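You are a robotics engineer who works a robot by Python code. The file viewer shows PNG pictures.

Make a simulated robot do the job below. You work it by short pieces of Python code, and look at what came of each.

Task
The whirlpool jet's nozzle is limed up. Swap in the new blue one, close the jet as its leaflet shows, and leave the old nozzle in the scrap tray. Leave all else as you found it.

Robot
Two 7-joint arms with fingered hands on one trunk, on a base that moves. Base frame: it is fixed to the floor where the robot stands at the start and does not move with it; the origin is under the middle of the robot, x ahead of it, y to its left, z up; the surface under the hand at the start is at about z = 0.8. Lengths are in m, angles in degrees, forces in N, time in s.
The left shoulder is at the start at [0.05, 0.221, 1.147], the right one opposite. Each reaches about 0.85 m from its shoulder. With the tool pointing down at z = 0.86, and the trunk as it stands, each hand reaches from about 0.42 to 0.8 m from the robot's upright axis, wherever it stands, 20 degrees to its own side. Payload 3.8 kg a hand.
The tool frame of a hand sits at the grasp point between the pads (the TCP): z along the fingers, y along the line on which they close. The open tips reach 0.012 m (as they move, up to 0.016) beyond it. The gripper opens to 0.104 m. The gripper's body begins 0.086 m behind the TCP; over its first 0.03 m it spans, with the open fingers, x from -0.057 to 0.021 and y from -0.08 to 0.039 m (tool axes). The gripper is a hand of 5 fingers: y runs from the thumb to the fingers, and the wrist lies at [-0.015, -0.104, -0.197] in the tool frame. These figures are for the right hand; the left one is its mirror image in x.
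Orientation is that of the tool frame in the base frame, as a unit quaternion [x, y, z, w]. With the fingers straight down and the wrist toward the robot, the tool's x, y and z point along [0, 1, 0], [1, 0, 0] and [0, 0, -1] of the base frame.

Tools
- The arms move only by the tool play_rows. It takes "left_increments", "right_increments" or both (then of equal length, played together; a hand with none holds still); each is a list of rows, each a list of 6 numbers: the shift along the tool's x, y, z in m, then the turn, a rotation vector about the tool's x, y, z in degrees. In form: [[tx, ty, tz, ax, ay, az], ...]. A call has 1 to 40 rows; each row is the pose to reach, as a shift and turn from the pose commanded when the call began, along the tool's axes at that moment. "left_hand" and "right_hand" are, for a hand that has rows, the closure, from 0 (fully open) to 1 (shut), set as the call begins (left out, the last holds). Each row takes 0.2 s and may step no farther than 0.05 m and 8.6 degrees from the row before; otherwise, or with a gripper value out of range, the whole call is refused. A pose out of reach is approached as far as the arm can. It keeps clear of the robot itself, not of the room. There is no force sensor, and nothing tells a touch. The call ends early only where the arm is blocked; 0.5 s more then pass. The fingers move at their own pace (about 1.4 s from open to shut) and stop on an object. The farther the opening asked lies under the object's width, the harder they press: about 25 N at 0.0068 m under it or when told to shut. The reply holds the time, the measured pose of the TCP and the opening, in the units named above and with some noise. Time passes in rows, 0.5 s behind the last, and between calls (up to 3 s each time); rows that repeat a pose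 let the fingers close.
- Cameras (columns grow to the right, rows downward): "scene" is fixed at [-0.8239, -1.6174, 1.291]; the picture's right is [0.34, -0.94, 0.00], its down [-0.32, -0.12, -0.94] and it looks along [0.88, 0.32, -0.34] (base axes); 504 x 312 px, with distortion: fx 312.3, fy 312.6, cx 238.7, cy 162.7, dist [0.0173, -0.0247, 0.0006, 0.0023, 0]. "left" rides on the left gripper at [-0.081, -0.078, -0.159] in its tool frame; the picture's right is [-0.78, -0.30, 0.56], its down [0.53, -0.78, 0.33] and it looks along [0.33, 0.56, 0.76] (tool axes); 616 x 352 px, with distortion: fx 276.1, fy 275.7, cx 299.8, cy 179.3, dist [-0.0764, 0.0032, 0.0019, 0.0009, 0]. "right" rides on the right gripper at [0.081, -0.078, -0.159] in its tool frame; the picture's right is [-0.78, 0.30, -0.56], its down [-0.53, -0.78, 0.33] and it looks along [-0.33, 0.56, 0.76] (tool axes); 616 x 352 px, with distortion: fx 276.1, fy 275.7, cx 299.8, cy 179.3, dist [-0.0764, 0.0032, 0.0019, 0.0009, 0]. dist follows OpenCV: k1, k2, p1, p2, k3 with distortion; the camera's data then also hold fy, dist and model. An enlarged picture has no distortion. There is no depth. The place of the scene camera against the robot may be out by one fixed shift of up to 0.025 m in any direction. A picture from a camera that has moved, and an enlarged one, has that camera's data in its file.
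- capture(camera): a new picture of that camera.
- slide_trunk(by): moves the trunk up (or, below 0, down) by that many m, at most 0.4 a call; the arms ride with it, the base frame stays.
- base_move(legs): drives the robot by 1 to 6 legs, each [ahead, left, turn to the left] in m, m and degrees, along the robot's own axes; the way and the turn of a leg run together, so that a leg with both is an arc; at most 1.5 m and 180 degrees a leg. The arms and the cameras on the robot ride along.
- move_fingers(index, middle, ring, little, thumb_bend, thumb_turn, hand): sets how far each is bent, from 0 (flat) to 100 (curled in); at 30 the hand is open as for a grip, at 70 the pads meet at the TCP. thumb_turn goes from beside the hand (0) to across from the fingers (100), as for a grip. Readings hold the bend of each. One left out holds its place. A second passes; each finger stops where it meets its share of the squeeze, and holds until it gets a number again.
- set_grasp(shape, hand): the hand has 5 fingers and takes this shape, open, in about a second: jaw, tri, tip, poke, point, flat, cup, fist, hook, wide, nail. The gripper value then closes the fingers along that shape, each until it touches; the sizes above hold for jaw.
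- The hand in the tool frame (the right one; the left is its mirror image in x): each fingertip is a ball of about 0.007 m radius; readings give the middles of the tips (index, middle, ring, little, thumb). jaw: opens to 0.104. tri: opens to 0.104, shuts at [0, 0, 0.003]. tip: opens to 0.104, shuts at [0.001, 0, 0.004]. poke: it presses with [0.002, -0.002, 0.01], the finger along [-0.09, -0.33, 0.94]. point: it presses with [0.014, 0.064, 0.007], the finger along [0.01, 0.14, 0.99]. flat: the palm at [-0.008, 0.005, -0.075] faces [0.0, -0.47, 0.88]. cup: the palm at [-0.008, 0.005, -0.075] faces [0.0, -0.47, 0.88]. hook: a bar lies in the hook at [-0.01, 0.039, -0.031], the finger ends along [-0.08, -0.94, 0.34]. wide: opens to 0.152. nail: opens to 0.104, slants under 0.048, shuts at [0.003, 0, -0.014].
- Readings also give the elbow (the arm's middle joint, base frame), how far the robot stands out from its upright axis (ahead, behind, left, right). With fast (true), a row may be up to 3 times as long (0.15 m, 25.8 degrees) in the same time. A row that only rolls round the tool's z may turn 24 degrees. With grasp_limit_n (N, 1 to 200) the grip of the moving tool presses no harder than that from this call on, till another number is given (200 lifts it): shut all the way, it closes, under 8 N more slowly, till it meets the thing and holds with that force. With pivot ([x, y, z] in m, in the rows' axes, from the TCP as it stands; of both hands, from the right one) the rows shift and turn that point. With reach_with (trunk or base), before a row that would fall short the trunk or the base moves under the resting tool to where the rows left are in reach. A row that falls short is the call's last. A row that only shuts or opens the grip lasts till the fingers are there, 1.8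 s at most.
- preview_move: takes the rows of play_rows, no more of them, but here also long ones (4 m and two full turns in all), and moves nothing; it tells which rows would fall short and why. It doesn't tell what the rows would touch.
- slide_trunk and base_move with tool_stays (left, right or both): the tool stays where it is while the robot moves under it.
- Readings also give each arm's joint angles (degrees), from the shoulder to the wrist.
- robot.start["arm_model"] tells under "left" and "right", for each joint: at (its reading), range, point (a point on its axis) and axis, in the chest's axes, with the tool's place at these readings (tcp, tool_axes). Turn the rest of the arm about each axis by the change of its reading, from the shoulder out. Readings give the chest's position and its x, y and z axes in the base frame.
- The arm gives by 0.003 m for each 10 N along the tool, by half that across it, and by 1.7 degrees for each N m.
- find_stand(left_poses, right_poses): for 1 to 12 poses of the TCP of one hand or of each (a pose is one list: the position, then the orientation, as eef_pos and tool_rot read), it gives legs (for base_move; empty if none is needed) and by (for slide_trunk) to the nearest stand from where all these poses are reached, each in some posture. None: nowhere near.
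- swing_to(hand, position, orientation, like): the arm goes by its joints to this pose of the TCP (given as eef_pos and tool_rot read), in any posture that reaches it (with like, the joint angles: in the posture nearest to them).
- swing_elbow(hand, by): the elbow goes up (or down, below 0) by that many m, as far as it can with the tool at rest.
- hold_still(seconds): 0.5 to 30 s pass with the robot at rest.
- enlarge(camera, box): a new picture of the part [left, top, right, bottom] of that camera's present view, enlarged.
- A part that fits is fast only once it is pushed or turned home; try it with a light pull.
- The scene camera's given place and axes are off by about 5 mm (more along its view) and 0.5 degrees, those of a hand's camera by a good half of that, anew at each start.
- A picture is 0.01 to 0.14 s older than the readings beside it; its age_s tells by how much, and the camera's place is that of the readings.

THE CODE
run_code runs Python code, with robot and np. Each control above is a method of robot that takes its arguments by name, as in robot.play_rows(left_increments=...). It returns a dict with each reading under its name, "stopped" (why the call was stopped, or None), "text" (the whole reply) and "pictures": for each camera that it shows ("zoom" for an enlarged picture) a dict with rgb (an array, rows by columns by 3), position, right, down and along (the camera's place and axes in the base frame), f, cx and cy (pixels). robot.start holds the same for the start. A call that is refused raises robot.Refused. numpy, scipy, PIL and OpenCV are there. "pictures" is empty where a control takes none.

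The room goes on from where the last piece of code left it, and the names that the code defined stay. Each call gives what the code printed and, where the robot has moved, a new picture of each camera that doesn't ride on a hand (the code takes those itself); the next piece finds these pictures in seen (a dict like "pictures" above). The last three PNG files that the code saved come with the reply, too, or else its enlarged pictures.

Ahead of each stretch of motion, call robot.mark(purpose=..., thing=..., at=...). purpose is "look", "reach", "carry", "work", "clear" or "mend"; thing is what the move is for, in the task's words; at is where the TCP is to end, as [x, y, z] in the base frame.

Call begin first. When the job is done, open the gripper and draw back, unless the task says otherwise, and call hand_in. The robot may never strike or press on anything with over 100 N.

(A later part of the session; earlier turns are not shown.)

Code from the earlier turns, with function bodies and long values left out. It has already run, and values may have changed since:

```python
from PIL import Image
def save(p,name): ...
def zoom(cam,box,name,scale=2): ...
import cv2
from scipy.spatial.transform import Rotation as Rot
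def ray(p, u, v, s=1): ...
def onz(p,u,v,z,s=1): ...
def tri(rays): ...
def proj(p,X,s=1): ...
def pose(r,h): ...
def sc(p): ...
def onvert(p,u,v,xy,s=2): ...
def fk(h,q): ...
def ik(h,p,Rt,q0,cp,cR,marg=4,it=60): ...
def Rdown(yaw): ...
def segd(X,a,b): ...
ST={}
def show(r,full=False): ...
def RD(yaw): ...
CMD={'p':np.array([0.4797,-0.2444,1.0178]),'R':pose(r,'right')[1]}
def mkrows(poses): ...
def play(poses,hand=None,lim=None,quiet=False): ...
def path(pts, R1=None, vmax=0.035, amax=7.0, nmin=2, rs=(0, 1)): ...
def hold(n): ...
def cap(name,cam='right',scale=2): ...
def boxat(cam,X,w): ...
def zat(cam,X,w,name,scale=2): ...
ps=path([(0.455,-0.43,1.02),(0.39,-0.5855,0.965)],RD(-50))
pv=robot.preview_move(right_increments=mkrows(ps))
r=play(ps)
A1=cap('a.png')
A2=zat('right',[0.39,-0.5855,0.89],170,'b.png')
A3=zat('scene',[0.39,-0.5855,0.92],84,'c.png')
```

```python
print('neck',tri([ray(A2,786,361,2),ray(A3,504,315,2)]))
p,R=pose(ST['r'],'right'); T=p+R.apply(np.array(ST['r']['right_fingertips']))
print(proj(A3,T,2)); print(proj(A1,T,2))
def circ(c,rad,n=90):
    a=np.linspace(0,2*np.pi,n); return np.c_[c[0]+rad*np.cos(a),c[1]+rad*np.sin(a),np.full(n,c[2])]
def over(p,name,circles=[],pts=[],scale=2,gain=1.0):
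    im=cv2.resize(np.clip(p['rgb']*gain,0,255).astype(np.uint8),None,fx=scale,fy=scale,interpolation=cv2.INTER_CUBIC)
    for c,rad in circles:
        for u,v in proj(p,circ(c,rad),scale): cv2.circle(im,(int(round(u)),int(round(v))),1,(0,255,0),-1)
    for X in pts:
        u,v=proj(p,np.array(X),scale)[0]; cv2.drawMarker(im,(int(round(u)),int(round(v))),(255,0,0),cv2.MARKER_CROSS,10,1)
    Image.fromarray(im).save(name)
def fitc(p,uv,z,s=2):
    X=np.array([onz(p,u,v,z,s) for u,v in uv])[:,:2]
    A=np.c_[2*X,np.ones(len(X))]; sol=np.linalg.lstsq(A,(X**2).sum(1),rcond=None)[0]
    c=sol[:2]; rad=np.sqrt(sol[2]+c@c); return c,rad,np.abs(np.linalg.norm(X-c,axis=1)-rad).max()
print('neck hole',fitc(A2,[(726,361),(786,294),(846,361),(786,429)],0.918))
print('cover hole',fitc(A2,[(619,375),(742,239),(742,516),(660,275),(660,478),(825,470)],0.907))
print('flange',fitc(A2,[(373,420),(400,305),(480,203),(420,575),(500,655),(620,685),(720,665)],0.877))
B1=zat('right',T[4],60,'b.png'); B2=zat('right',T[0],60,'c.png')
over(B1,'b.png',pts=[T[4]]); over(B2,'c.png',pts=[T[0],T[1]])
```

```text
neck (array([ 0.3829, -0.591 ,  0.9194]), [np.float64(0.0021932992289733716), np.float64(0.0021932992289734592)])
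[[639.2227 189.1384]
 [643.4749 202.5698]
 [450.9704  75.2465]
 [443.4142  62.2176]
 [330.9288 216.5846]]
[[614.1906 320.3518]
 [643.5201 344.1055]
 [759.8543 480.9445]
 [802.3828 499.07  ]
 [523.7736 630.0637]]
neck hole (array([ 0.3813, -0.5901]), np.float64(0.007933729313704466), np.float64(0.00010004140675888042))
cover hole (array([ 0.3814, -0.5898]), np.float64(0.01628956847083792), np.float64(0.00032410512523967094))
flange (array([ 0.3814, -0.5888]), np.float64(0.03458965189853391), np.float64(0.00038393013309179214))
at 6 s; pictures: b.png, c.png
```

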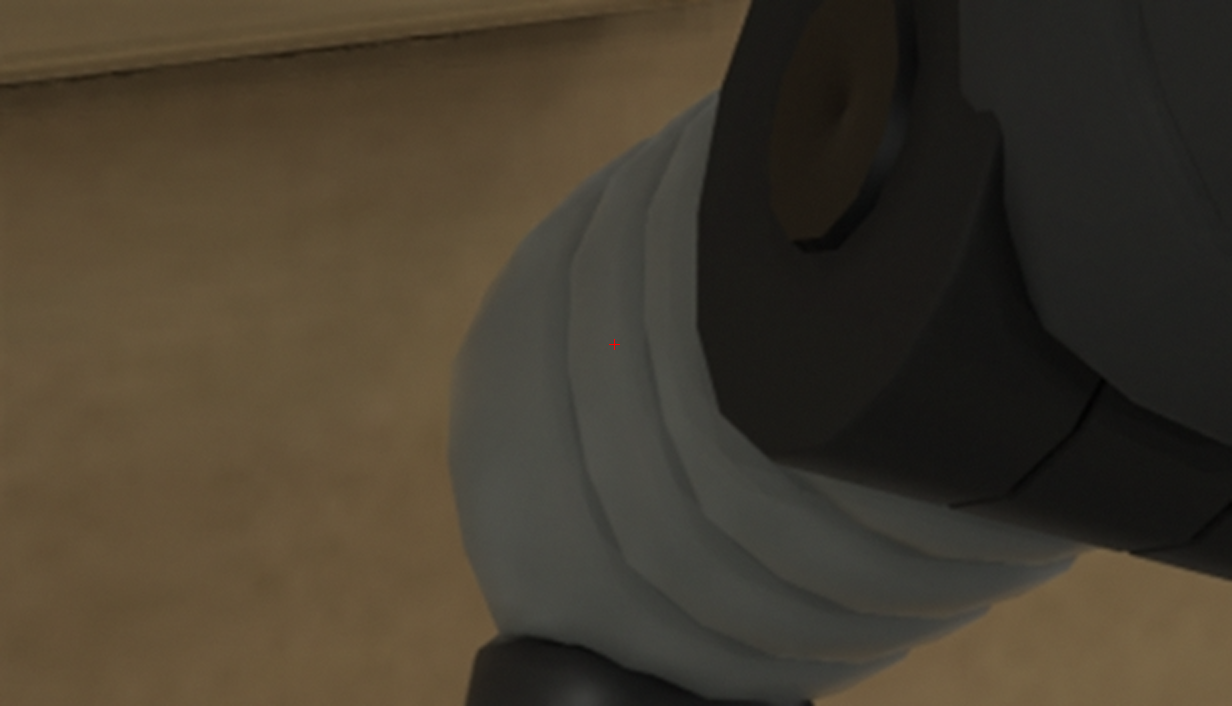

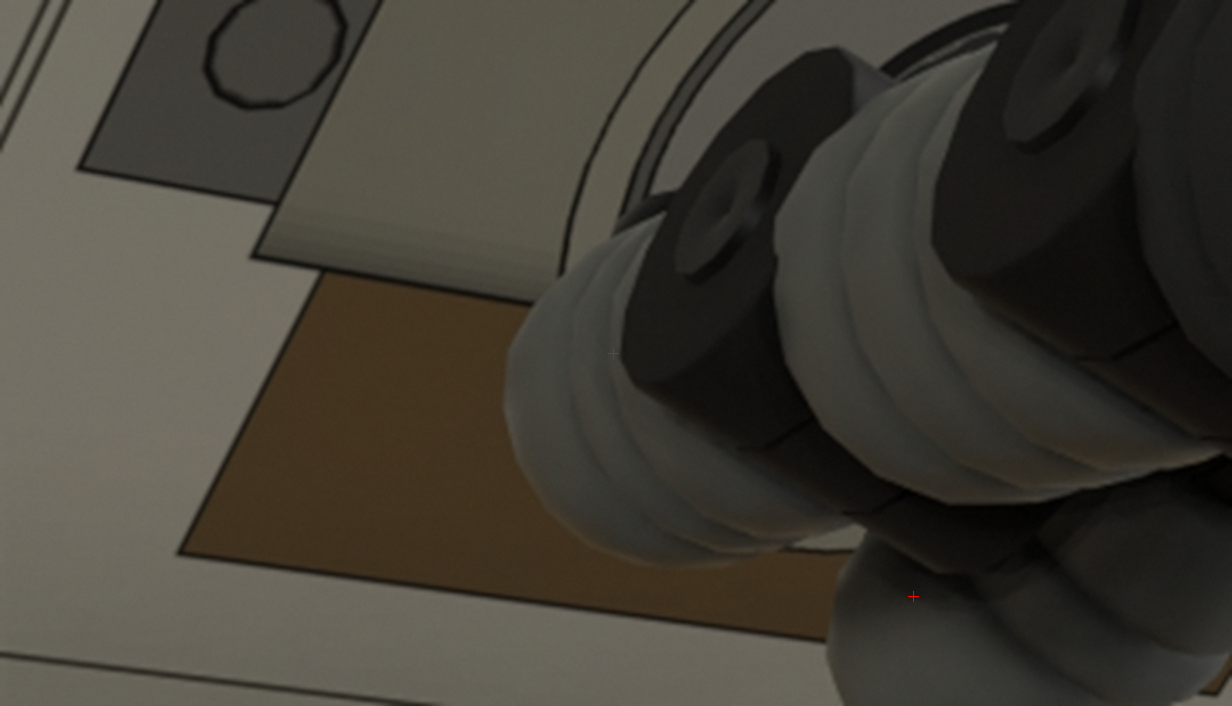

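```python
JET=np.array([0.384,-0.588])
robot.mark(purpose='reach',thing="whirlpool jet's chrome cover",at=[*JET,0.899])
r=play(path([(*(JET-[0.001,-0.0008]),0.94),(*(JET-[0.001,-0.0008]),0.8985)],vmax=0.02),hand=0.18)
show(r,True)
C1=zat('right',[*JET,0.9],220,'b.png')
C2=zat('scene',[*JET,0.9],60,'c.png')
```

```text
t 7.5 stop None p [ 0.384  -0.5875  0.8987] yaw -49.8 zaxis [ 0.003 -0.001 -1.   ] open 0.0863 bend [38.0, 37.0, 95.0, 96.0, 37.0, 98.0]
   q [-4.9, 31.0, 33.0, 101.9, 15.3, -76.5, 26.9] elbow [0.0162, -0.3856, 1.0099]
   err mm [ 1.  -0.3  0.2] deg [-0.07 -0.15  0.24]
t 7.5 stop None p [ 0.384  -0.5875  0.8987] yaw -49.8 zaxis [ 0.003 -0.001 -1.   ] open 0.0863 bend [38.0, 37.0, 95.0, 96.0, 37.0, 98.0]
   q [-4.9, 31.0, 33.0, 101.9, 15.3, -76.5, 26.9] elbow [0.0162, -0.3856, 1.0099]
   tips [[0.0093, 0.0485, 0.004], [-0.0077, 0.0498, 0.004], [-0.0256, -0.0069, -0.0553], [-0.0371, -0.0085, -0.0612], [-0.0004, -0.0504, 0.0021]] chest [-0.0154, -0.0005, 1.2549]
at 8 s; pictures: scene, b.png, c.png
```

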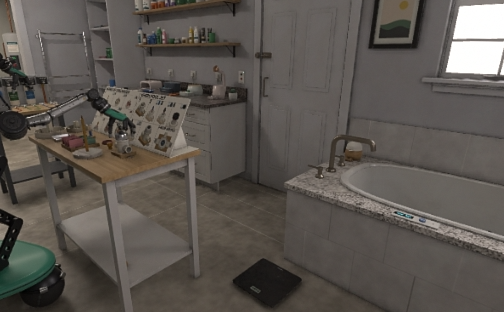

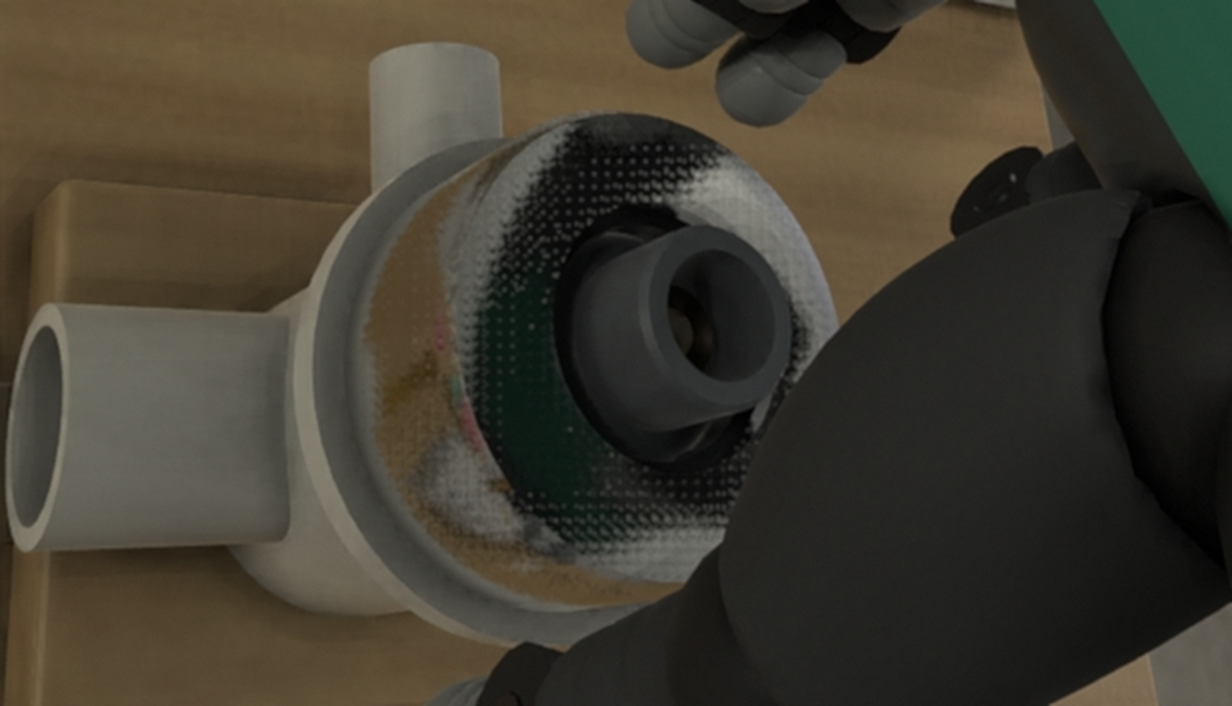

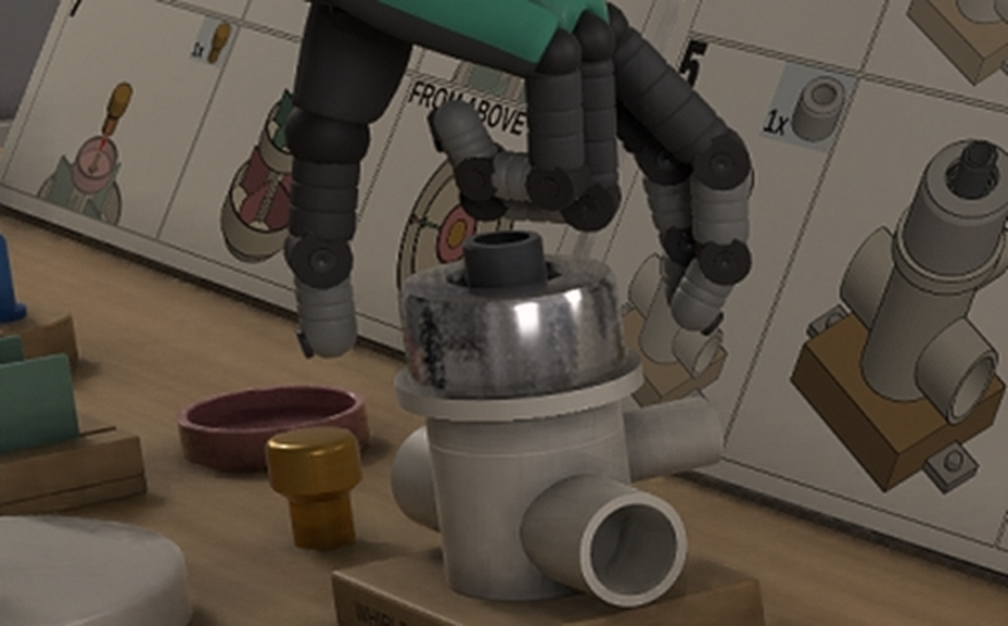

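```python
r=play(hold(1),hand=1.0,lim=25); show(r,True)
G_cover=dict(p=pose(r,'right')[0],cmd=CMD['p'].copy(),tips=np.array(r['right_fingertips']))
C3=zat('scene',[*JET,0.9],60,'a.png')
robot.mark(purpose='work',thing="whirlpool jet's chrome cover",at=[*JET,0.909])
r=play(path([CMD['p']+[0,0,0.010]],vmax=0.004)); show(r,True)
C4=zat('right',[*JET,0.9],220,'b.png')
C5=zat('scene',[*JET,0.9],60,'c.png')
```

```text
t 9.5 stop None p [ 0.384  -0.5873  0.8983] yaw -49.8 zaxis [ 0.003 -0.001 -1.   ] open 0.0522 bend [50.0, 50.0, 97.0, 97.0, 49.0, 100.0]
   q [-5.0, 31.0, 33.0, 102.0, 15.2, -76.5, 27.0] elbow [0.0148, -0.3839, 1.0057]
   err mm [ 1.  -0.1 -0.2] deg [-0.07 -0.15  0.24]
t 9.5 stop None p [ 0.384  -0.5873  0.8983] yaw -49.8 zaxis [ 0.003 -0.001 -1.   ] open 0.0522 bend [50.0, 50.0, 97.0, 97.0, 49.0, 100.0]
   q [-5.0, 31.0, 33.0, 102.0, 15.2, -76.5, 27.0] elbow [0.0148, -0.3839, 1.0057]
   tips [[0.0093, 0.0333, 0.0046], [-0.0097, 0.0331, 0.0042], [-0.0243, -0.0073, -0.0582], [-0.0363, -0.0078, -0.0645], [0.0014, -0.0354, 0.0029]] chest [-0.0153, -0.0007, 1.2549]
t 10.8 stop None p [ 0.3836 -0.5896  0.9079] yaw -49.8 zaxis [ 0.003 -0.001 -1.   ] open 0.0471 bend [51.0, 51.0, 100.0, 100.0, 53.0, 100.0]
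   q [-4.5, 31.6, 33.4, 102.7, 15.7, -78.0, 26.8] elbow [0.0209, -0.3895, 1.0089]
   err mm [ 0.6 -2.4 -0.6] deg [-0.07 -0.15  0.24]
t 10.8 stop None p [ 0.3836 -0.5896  0.9079] yaw -49.8 zaxis [ 0.003 -0.001 -1.   ] open 0.0471 bend [51.0, 51.0, 100.0, 100.0, 53.0, 100.0]
   q [-4.5, 31.6, 33.4, 102.7, 15.7, -78.0, 26.8] elbow [0.0209, -0.3895, 1.0089]
   tips [[0.0076, 0.0322, 0.0044], [-0.0087, 0.0325, 0.0044], [-0.0253, -0.0044, -0.0652], [-0.0377, -0.0066, -0.0699], [0.0014, -0.0354, 0.0029]] chest [-0.0152, -0.0007, 1.2549]
at 11 s; pictures: scene, a.png, b.png, c.png
```

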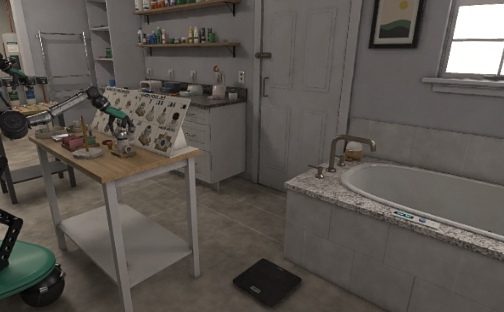

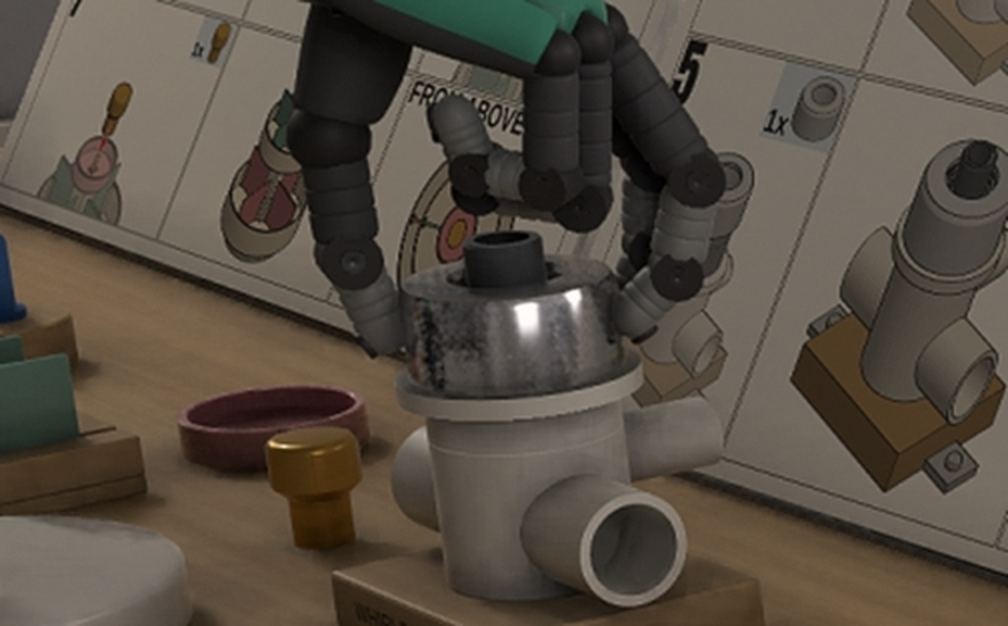

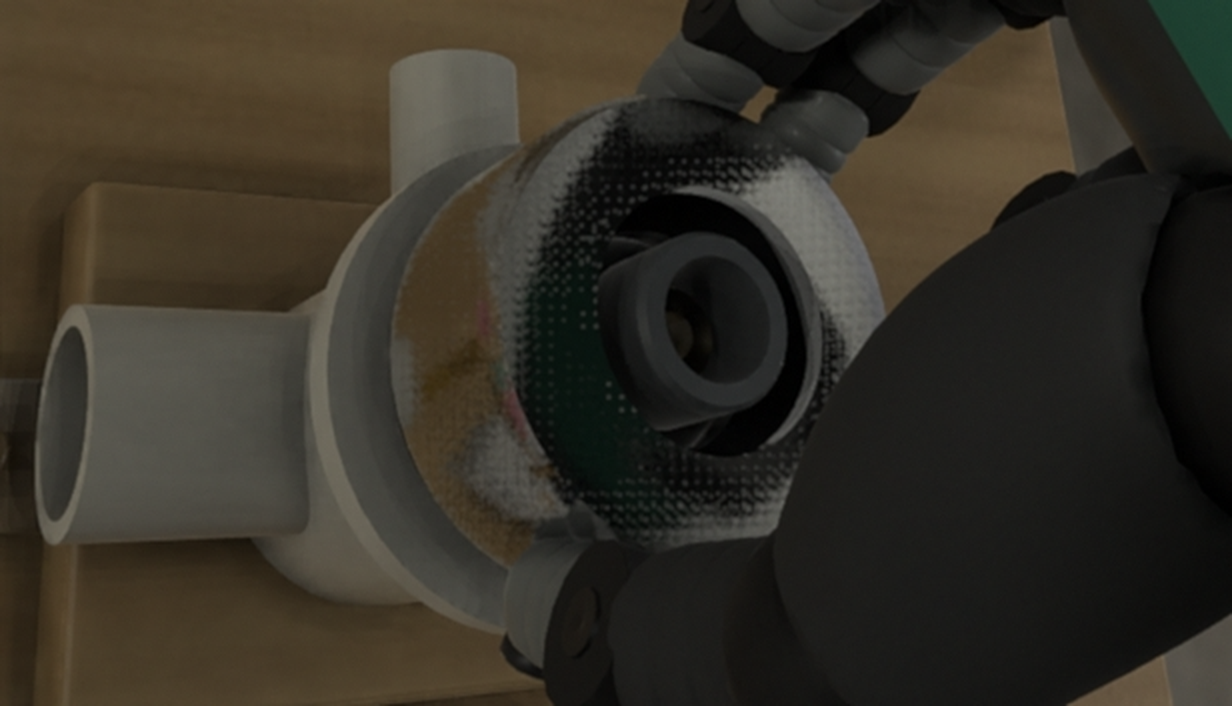

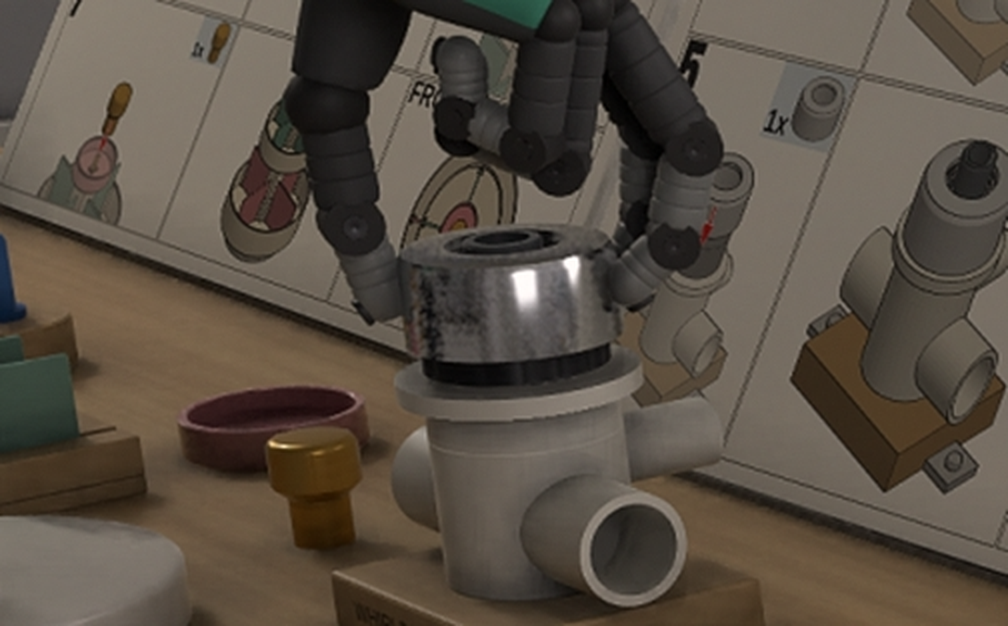

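```python
N=np.array([0.918,-0.397]);Tt=np.array([0.397,0.918])
def nt(n,t): return n*N+t*Tt
COV=nt(0.465,-0.53)
robot.mark(purpose='carry',thing="whirlpool jet's chrome cover",at=[*COV,0.8195])
p0=CMD['p'].copy()
ps=path([p0+[0,0,0.025],p0+[-0.004,-0.002,0.043],(*(0.5*p0[:2]+0.5*COV),0.945),(*COV,0.87),(*COV,0.826)],vmax=0.025)
print(len(ps),robot.preview_move(right_increments=mkrows(ps))['text'])
r=play(ps)
D1=zat('scene',[*COV,0.82],60,'a.png')
D2=zat('scene',[*JET,0.89],50,'b.png')
D3=cap('c.png')
```

```text
19 every row is in reach
right fingertips at the last pose, as now bent (base frame): [[0.244, -0.692, 0.822], [0.231, -0.703, 0.822], [0.195, -0.685, 0.891], [0.185, -0.692, 0.896], [0.195, -0.646, 0.823]]
t 15.2 stop None p [ 0.2172 -0.6735  0.8251] yaw -49.8 zaxis [ 0.003 -0.001 -1.   ] open 0.0466 bend [51.0, 51.0, 100.0, 100.0, 53.0, 100.0]
   q [-20.9, 20.1, 56.8, 96.3, 30.1, -60.8, 1.3] elbow [-0.0671, -0.3461, 1.0042]
   err mm [ 0.7 -2.4 -0.9] deg [-0.07 -0.15  0.24]
at 15 s; pictures: scene, a.png, b.png, c.png
```

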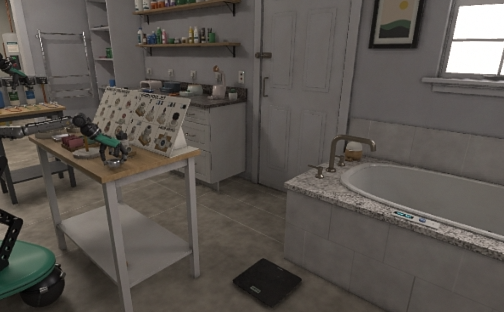

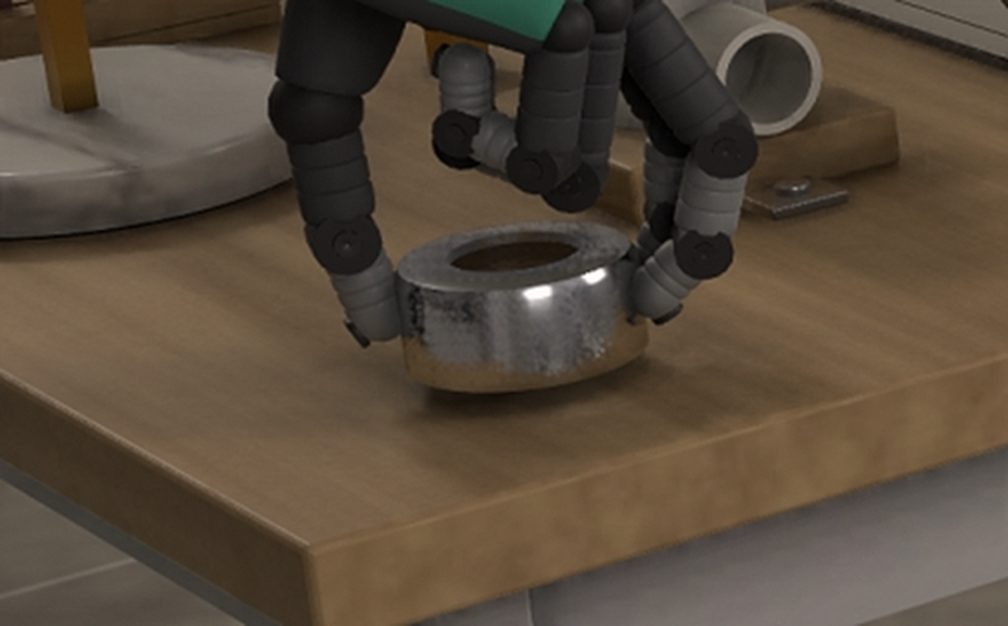

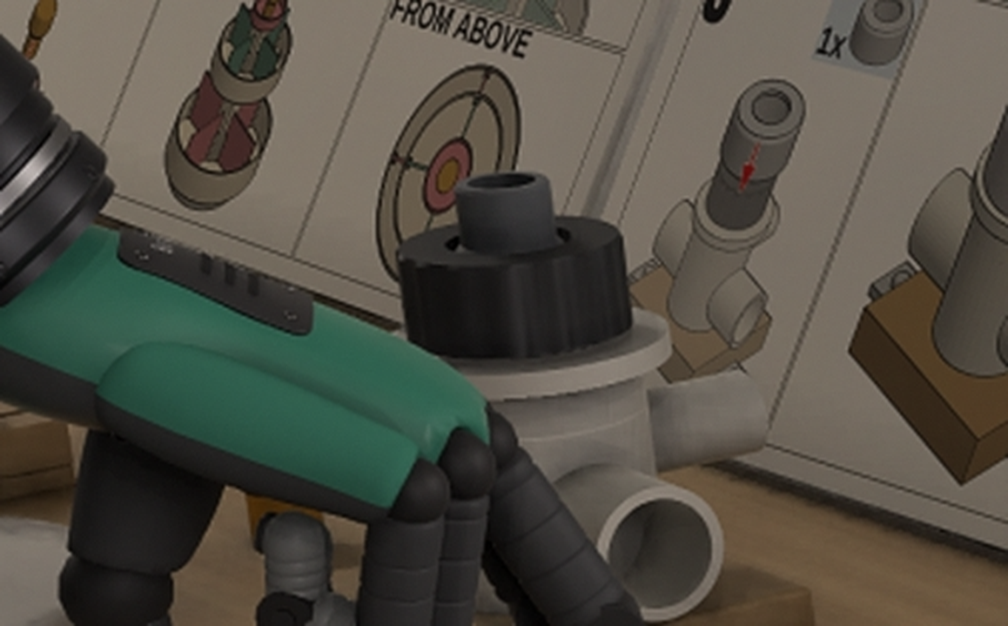

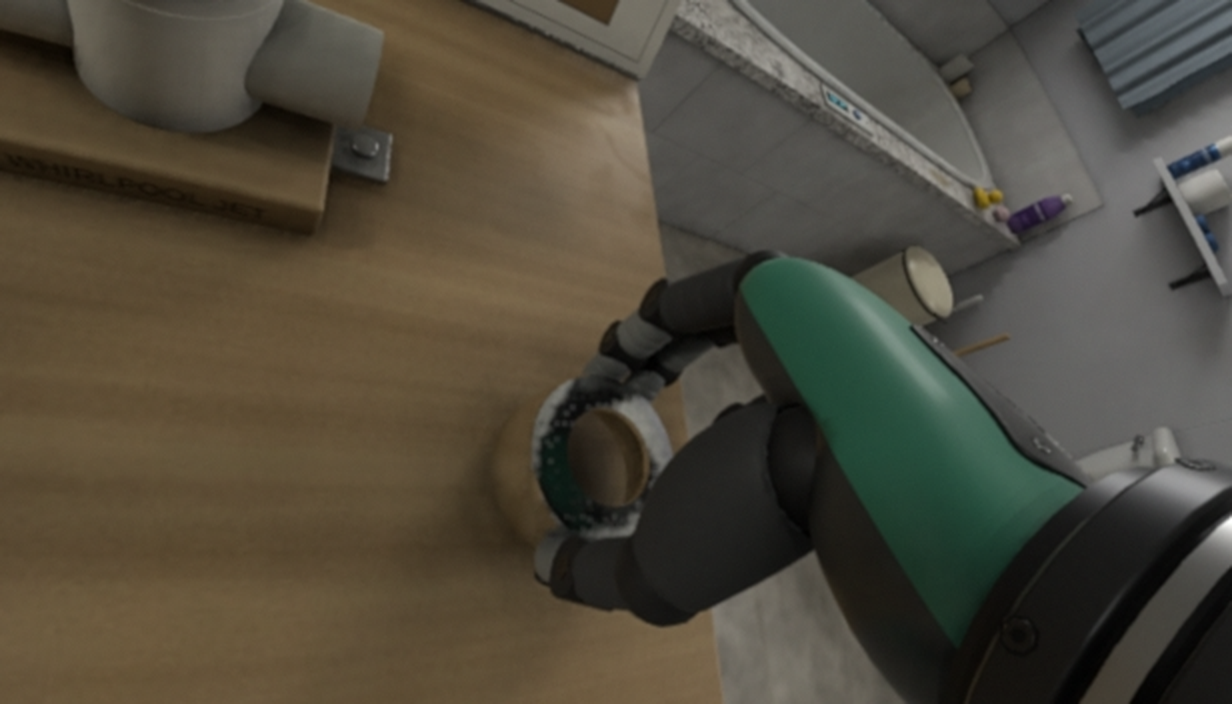

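```python
print('C1',fitc(C1,[(668,305),(712,249),(772,322),(730,381)],0.918))
print('C4',fitc(C4,[(666,312),(710,254),(768,325),(725,383)],0.918))
r=play(path([(*COV,0.8198)],vmax=0.004))
E0=zat('scene',[*COV,0.82],60,'a.png')
COVP=dict(p=pose(r,'right')[0],cmd=CMD['p'].copy())
robot.mark(purpose='clear',thing="whirlpool jet's chrome cover",at=[*COV,0.87])
r=play(hold(1),hand=0.25)
E1=zat('right',[*COV,0.82],220,'b.png')
robot.mark(purpose='reach',thing="whirlpool jet's black ring",at=[*JET,0.897])
r=play(path([(*COV,0.86),(*(0.6*COV+0.4*JET),0.945),(*JET,0.945)],RD(-130),vmax=0.03,rs=(0.2,1)))
E2=zat('right',[*JET,0.9],170,'c.png')
```

```text
C1 (array([ 0.383 , -0.5911]), np.float64(0.007810859412191233), np.float64(0.0001078409180956261))
C4 (array([ 0.383 , -0.5912]), np.float64(0.007861771908890113), np.float64(0.00015774800134085287))
t 16.0 stop None p [ 0.2178 -0.6713  0.8198] yaw -49.8 zaxis [ 0.003 -0.001 -1.   ] open 0.0466 bend [51.0, 51.0, 100.0, 100.0, 53.0, 100.0]
   q [-20.7, 20.0, 56.6, 95.3, 30.0, -59.9, 0.9] elbow [-0.0665, -0.3468, 1.0025]
   err mm [ 1.3 -0.2  0. ] deg [-0.07 -0.15  0.24]
t 17.6 stop None p [ 0.2178 -0.6713  0.8195] yaw -49.8 zaxis [ 0.003 -0.001 -1.   ] open 0.0801 bend [40.0, 40.0, 96.0, 97.0, 39.0, 99.0]
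   q [-20.7, 20.0, 56.5, 95.3, 30.0, -59.8, 0.9] elbow [-0.0665, -0.3468, 1.0025]
   err mm [ 1.3 -0.2 -0.3] deg [-0.07 -0.15  0.24]
t 21.8 stop None p [ 0.3838 -0.5896  0.946 ] yaw -130.0 zaxis [ 0.004 -0.001 -1.   ] open 0.0793 bend [40.0, 40.0, 95.0, 96.0, 39.0, 99.0]
   q [31.3, 21.1, 26.1, 80.6, -36.4, -115.1, 81.1] elbow [0.1727, -0.3429, 1.0282]
   err mm [-0.2 -1.6  1. ] deg [-0.08 -0.22  0.01]
at 22 s; pictures: scene, a.png, b.png, c.png
```

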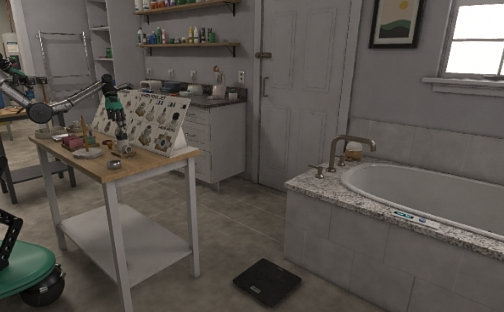

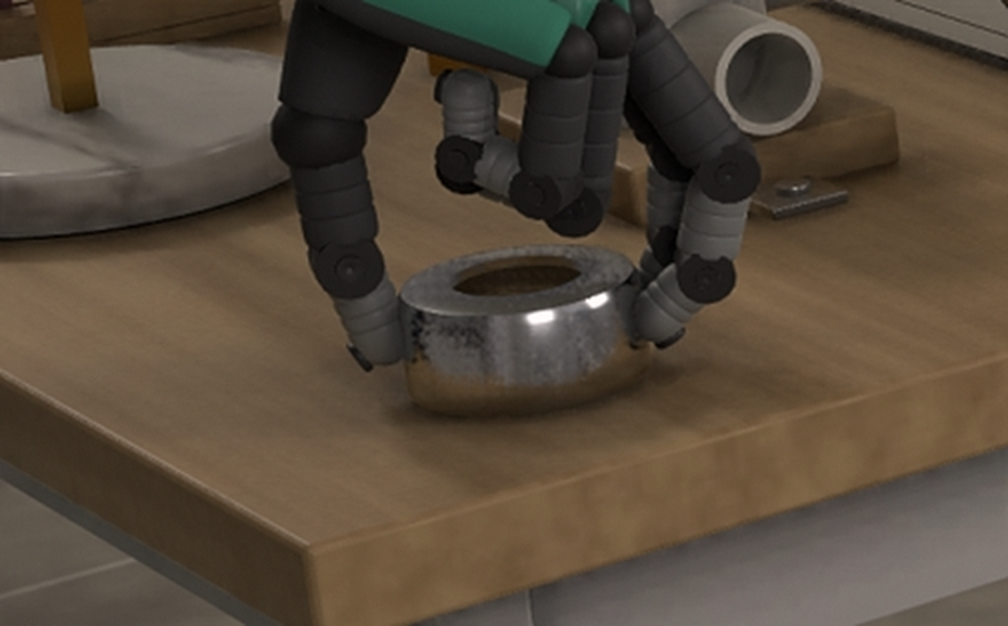

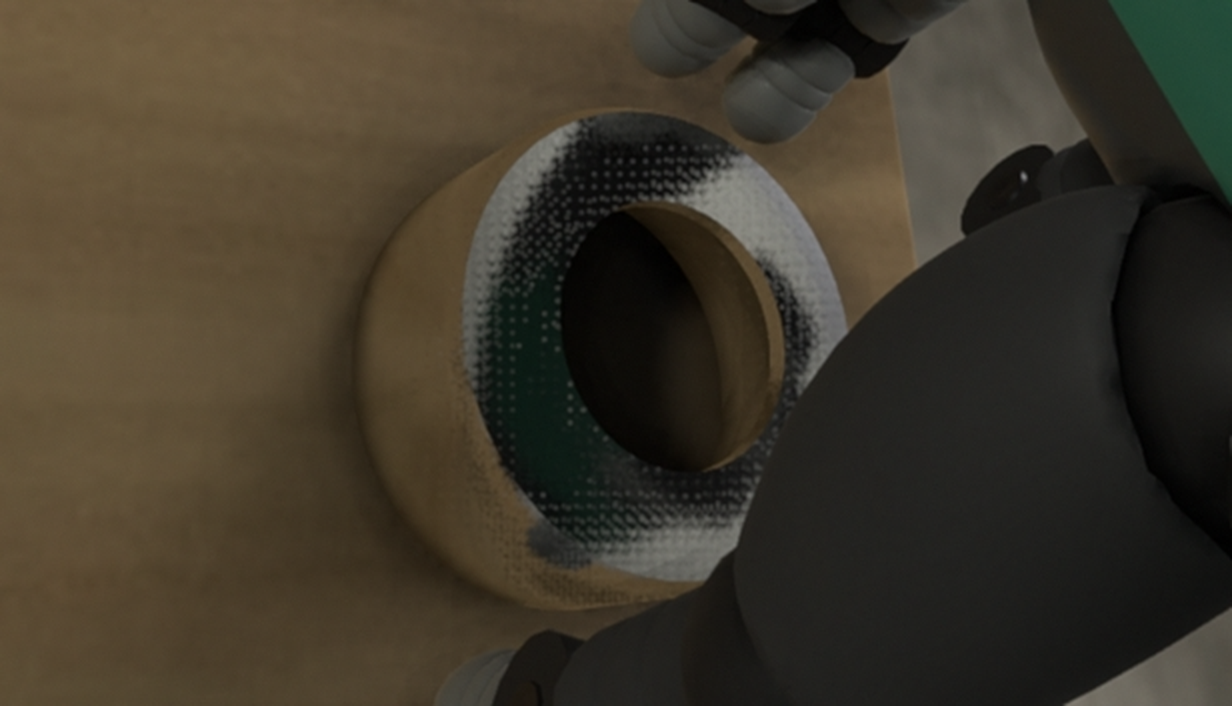

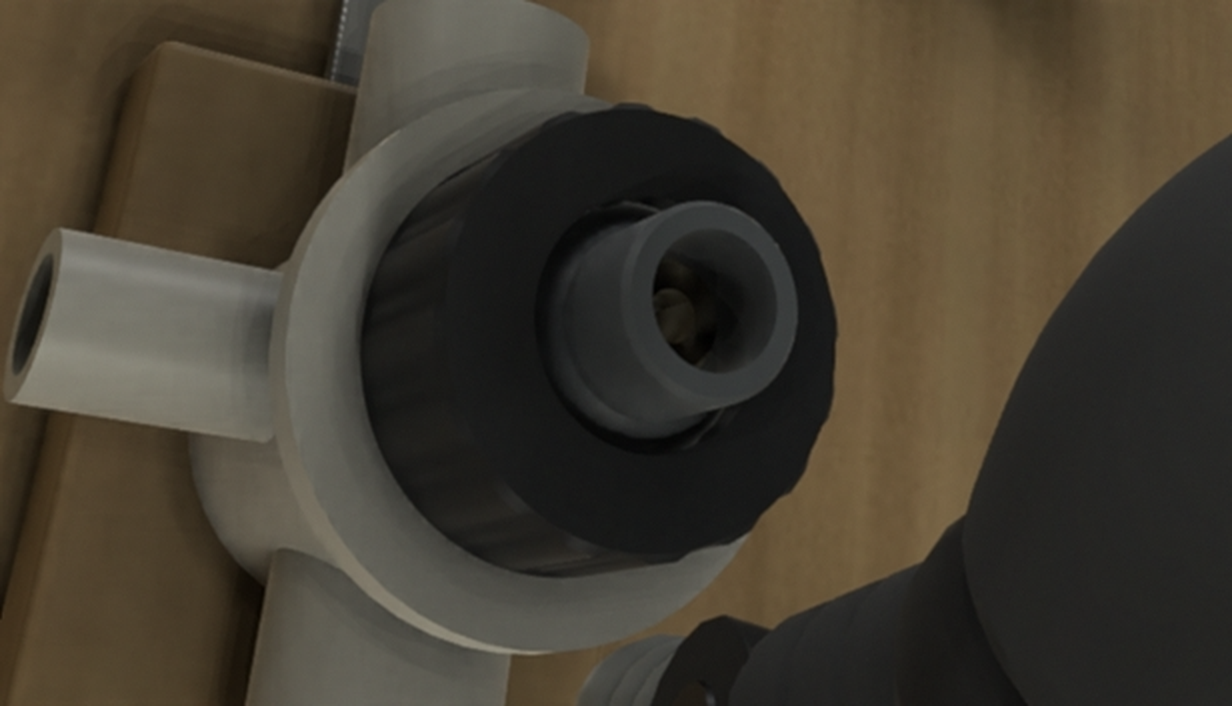

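```python
from scipy.optimize import least_squares
CAL={'x':np.zeros(6)}
def cc(p,x=None):
    # picture with the hand camera's mount error applied (tool axes)
    x=CAL['x'] if x is None else x
    R=p['tcp'][1]; q=dict(p); dR=Rot.from_rotvec(R.apply(x[3:]))
    q['position']=np.array(p['position'])+R.apply(x[:3])
    for k in ['right','down','along']: q[k]=dR.apply(np.array(p[k],float))
    return q
OBS={'neck':[(A2,786,361),(C1,720,315),(C4,717,318.5),(E2,716,301)]}
def tipw(p,t): return p['tcp'][0]+p['tcp'][1].apply(t)
TIP=[(C1,tipw(C1,[0.0093,0.0485,0.004]),671,26),(C1,tipw(C1,[-0.0077,0.0498,0.004]),760,84),(B2,tipw(B2,[0.0084,0.0583,0.0022]),675,397)]
def calib(X0):
    names=list(OBS)
    def res(z):
        out=[z[:3]/0.003,z[3:6]/np.radians(0.3)]
        for i,nm in enumerate(names):
            X=z[6+3*i:9+3*i]
            for p,u,v in OBS[nm]:
                o,d=ray(cc(p,z[:6]),u,v,2); out.append(np.cross(X-o,d)/0.0003)
        for p,X,u,v in TIP:
            o,d=ray(cc(p,z[:6]),u,v,2); out.append(np.cross(X-o,d)/0.0012)
        return np.concatenate(out)
    z0=np.r_[np.zeros(6),np.concatenate([X0[n] for n in names])]
    s=least_squares(res,z0,x_scale=0.001); C=np.sqrt(np.diag(np.linalg.inv(s.jac.T@s.jac)))
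    print('cam mm',(s.x[:3]*1e3).round(2),'deg',np.degrees(s.x[3:6]).round(2),'sd',(C[:3]*1e3).round(2),'cost',round(s.cost,1))
    for i,nm in enumerate(names): print(nm,s.x[6+3*i:9+3*i],(C[6+3*i:9+3*i]*1e3).round(2))
    CAL['x']=s.x[:6]; return s
X0={'neck':[0.384,-0.588,0.918]}
s=calib(X0)
def armpts(r):
    cR=np.array(r['chest axes']).T; cp=np.array(r['chest position']); x,Rx,P,A=fk('right',r['right_joint angles']); return (cR@P.T).T+cp
ROD=np.array([0.3185,-0.4245,0.997])
P=armpts(ST['r']); print(P[3:6],segd(ROD,P[3],P[5]))
F1=zat('scene',[0.32,-0.42,1.02],130,'a.png')
F2=zat('scene',[*JET,0.9],50,'b.png')
```

```text
cam mm [-0.47 -1.84  3.49] deg [-0.49  0.29 -0.23] sd [1.29 1.3  1.3 ] cost 11.7
neck [ 0.3829 -0.5896  0.9156] [0.28 0.31 1.25]
[[ 0.1759 -0.3387  1.0315]
 [ 0.2669 -0.3958  1.0497]
 [ 0.44   -0.4993  1.1451]] 0.08977187166189955
at 22 s; pictures: a.png, b.png
```

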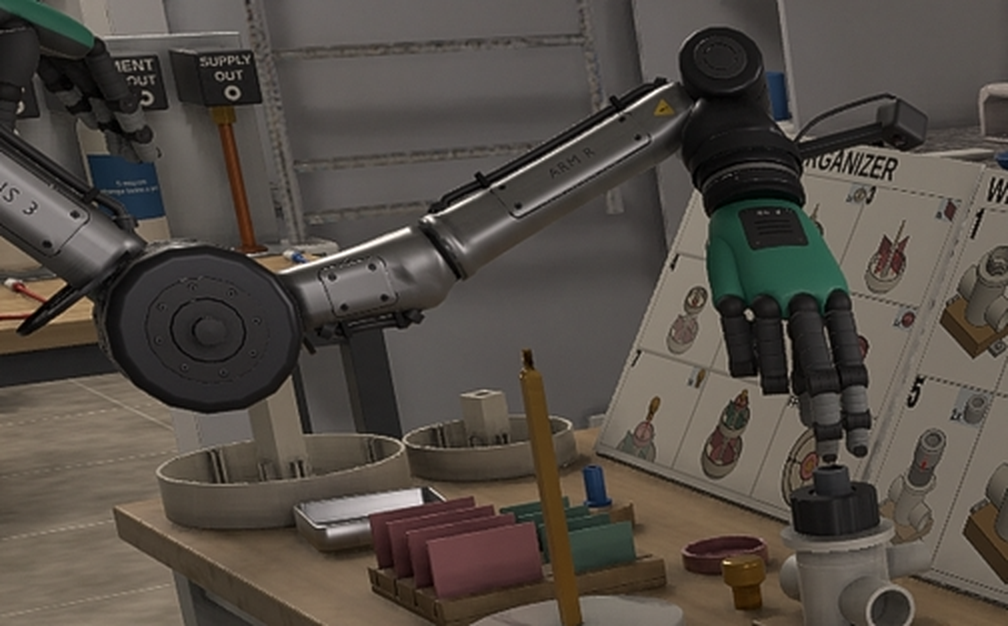

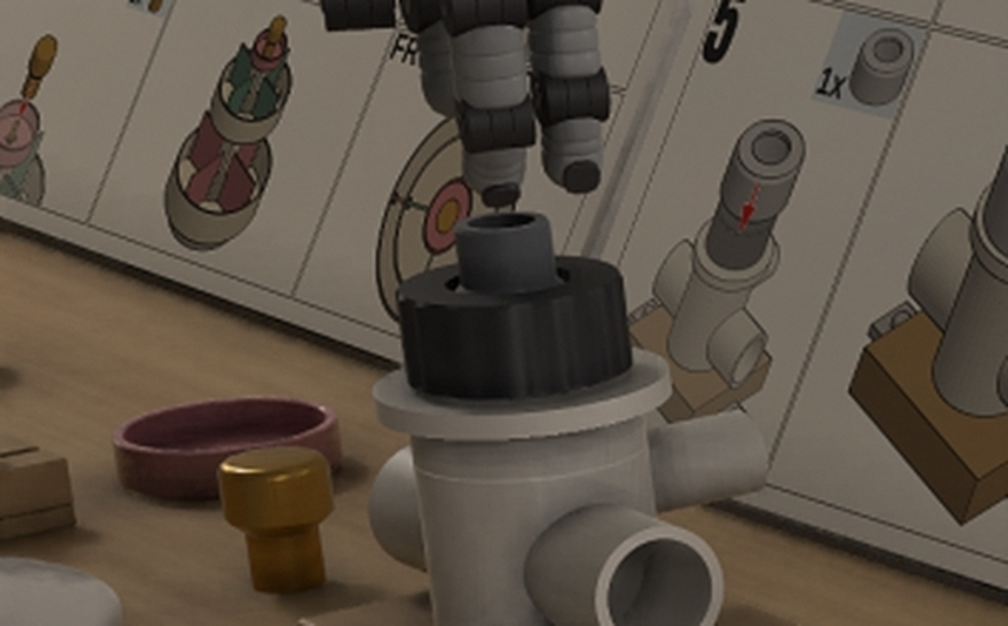

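```python
JET=np.array([0.3831,-0.5894])
def clr(r):
    P=armpts(r); return round(segd(ROD,P[3],P[5]),3)
# forecast of the forearm's distance to the rod
rr=ST['r']; cR=np.array(rr['chest axes']).T; cp=np.array(rr['chest position']); q=np.array(rr['right_joint angles'])
for yaw in [-130,-115,-100,-80,-50,0,40]:
    q,e,P=ik('right',np.r_[JET,0.896],Rdown(yaw),q,cp,cR,marg=0); print(yaw,q.round(0),P[3].round(3),round(segd(ROD,P[3],P[5]),3),round(e,4))
```

```text
-130 [  29.   19.   27.   76.  -35. -109.   85.] [ 0.166 -0.329  1.021] 0.063 0.0
-115 [  22.   19.   27.   85.  -30. -104.   74.] [ 0.138 -0.33   1.006] 0.063 0.0002
-100 [ 16.  20.  28.  92. -24. -98.  63.] [ 0.11  -0.334  0.996] 0.069 0.0001
-80 [  8.  22.  30.  98. -12. -89.  48.] [ 0.074 -0.342  0.991] 0.085 0.0
-50 [ -2.  26.  35. 101.  12. -77.  22.] [ 0.029 -0.365  0.998] 0.122 0.0
0 [ -7.  39.  39.  88.  57. -72. -32.] [ 0.01  -0.421  1.039] 0.19 0.0
40 [  6.  51.  27.  65.  78. -86. -76.] [ 0.06  -0.458  1.083] 0.212 0.0
at 22 s; pictures: none, as the robot has not moved
```

```python
robot.mark(purpose='reach',thing="whirlpool jet's black ring",at=[*JET,0.896])
r=play(path([(*(JET+[-0.0003,0.0003]),0.8955)],vmax=0.018),hand=0.3); print(clr(r))
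G1=zat('right',[*JET,0.9],200,'a.png')
G2=zat('scene',[0.34,-0.5,0.97],100,'b.png')
```

```text
t 23.2 stop None p [ 0.3841 -0.5905  0.8949] yaw -129.9 zaxis [ 0.004 -0.001 -1.   ] open 0.0731 bend [42.0, 42.0, 95.0, 96.0, 43.0, 99.0]
   q [31.3, 14.8, 32.4, 76.3, -42.7, -106.2, 81.9] elbow [0.1793, -0.3118, 1.0174]
   err mm [ 1.3 -1.4 -0.6] deg [-0.08 -0.22  0.12]
0.063
at 23 s; pictures: scene, a.png, b.png
```

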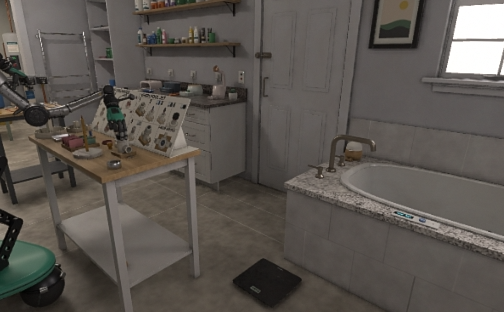

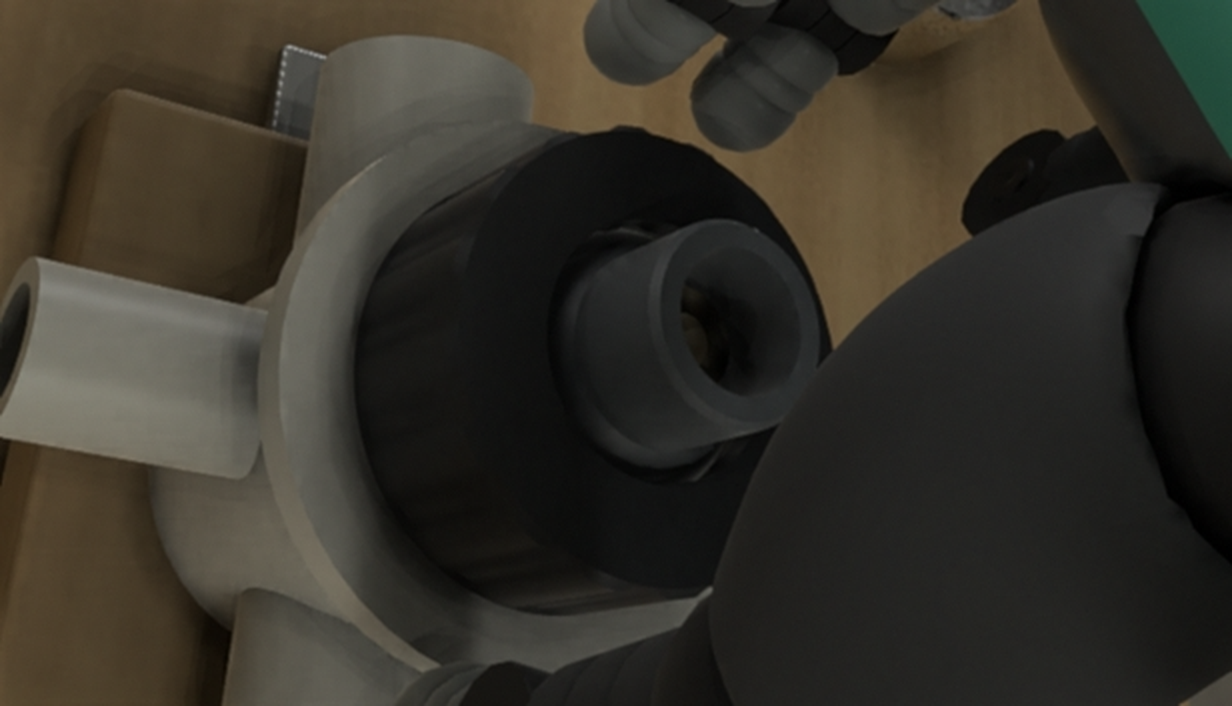

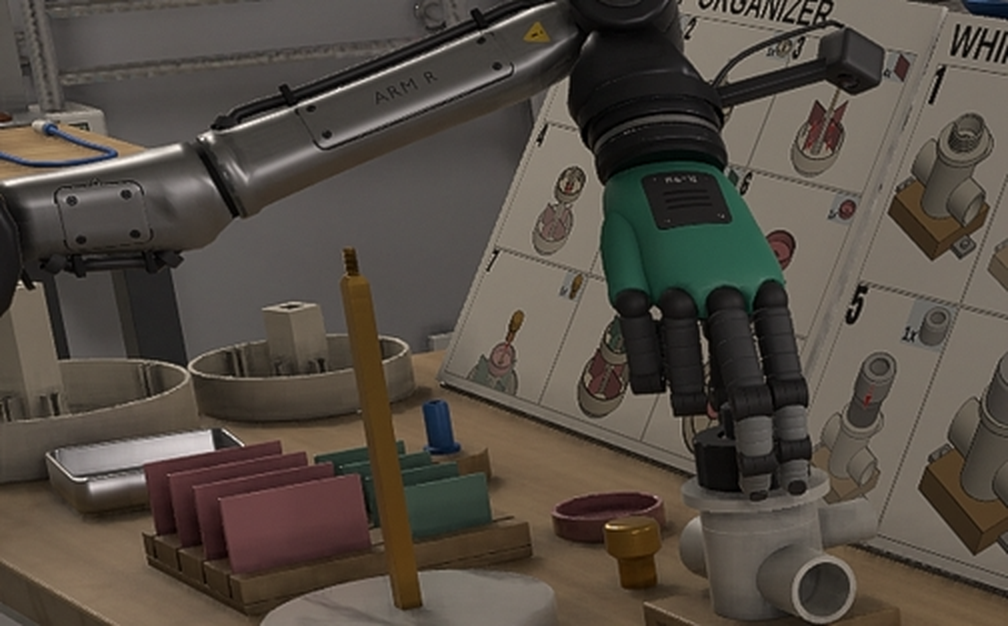

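```python
OBS['neck'].append((G1,741,320))
CMD['p']=CMD['p']+[0.0009,-0.0011,0]; CMD['R']=Rot.from_rotvec(np.radians([-0.07,-0.2,0.15]))*CMD['R']
JET=np.array([0.3829,-0.5896])
def yawof(R): M=R.as_matrix(); return np.degrees(np.arctan2(M[1,1],M[0,1]))
def turn(y1,dz=0,step=8.0,xy=None):
    y0=yawof(CMD['R']); p0=CMD['p'].copy(); p1=p0+[0,0,dz]
    if xy is not None: p1[:2]=xy
    for n in range(2,41):
        u=np.arange(n+1)/n
        # trapezoid speed
        v=np.minimum(1,np.minimum(np.arange(1,n+1),np.arange(n,0,-1))/2.5); s=np.r_[0,np.cumsum(v)]/v.sum()
        if abs(y1-y0)*np.diff(s).max()<=step: break
    return [(p0+(p1-p0)*x,Rot.from_euler('z',(y1-y0)*x,degrees=True)*CMD['R']) for x in s[1:]]
r=play([(np.r_[JET,0.8955],RD(-130))],hand=1.0,lim=200); show(r,True)
robot.mark(purpose='work',thing="whirlpool jet's black ring",at=[*JET,0.896])
H0=zat('right',[*JET,0.9],200,'a.png')
r=play(turn(-85,0.0003)); show(r,True); print(clr(r))
H1=zat('right',[*JET,0.9],200,'b.png')
H2=zat('scene',[*JET,0.9],50,'c.png')
```

```text
t 23.8 stop None p [ 0.3842 -0.5906  0.8952] yaw -129.9 zaxis [ 0.006 -0.002 -1.   ] open 0.0596 bend [46.0, 48.0, 95.0, 96.0, 48.0, 99.0]
   q [31.3, 14.8, 32.3, 76.4, -42.7, -106.2, 81.9] elbow [0.1793, -0.3118, 1.0174]
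   err mm [ 1.3 -1.  -0.3] deg [-0.12 -0.32  0.12]
t 23.8 stop None p [ 0.3842 -0.5906  0.8952] yaw -129.9 zaxis [ 0.006 -0.002 -1.   ] open 0.0596 bend [46.0, 48.0, 95.0, 96.0, 48.0, 99.0]
   q [31.3, 14.8, 32.3, 76.4, -42.7, -106.2, 81.9] elbow [0.1793, -0.3118, 1.0174]
   tips [[0.0081, 0.0374, 0.0046], [-0.0085, 0.0358, 0.0048], [-0.0247, -0.0069, -0.0545], [-0.0356, -0.0075, -0.0621], [0.0004, -0.0367, 0.0028]] chest [-0.0152, -0.0004, 1.2545]
t 26.3 stop None p [ 0.3842 -0.5889  0.8952] yaw -85.0 zaxis [ 0.004 -0.002 -1.   ] open 0.0381 bend [55.0, 55.0, 100.0, 100.0, 55.0, 100.0]
   q [13.7, 15.3, 33.6, 97.1, -21.3, -89.5, 45.8] elbow [0.0992, -0.3126, 0.9849]
   err mm [ 1.3  0.7 -0.6] deg [-0.1  -0.23  0.04]
t 26.3 stop None p [ 0.3842 -0.5889  0.8952] yaw -85.0 zaxis [ 0.004 -0.002 -1.   ] open 0.0381 bend [55.0, 55.0, 100.0, 100.0, 55.0, 100.0]
   q [13.7, 15.3, 33.6, 97.1, -21.3, -89.5, 45.8] elbow [0.0992, -0.3126, 0.9849]
   tips [[0.0084, 0.0255, 0.0046], [-0.0091, 0.0269, 0.0033], [-0.0255, -0.0048, -0.0647], [-0.0379, -0.0059, -0.0708], [0.0007, -0.032, 0.0027]] chest [-0.0151, -0.0001, 1.2539]
0.075
at 26 s; pictures: scene, a.png, b.png, c.png
```

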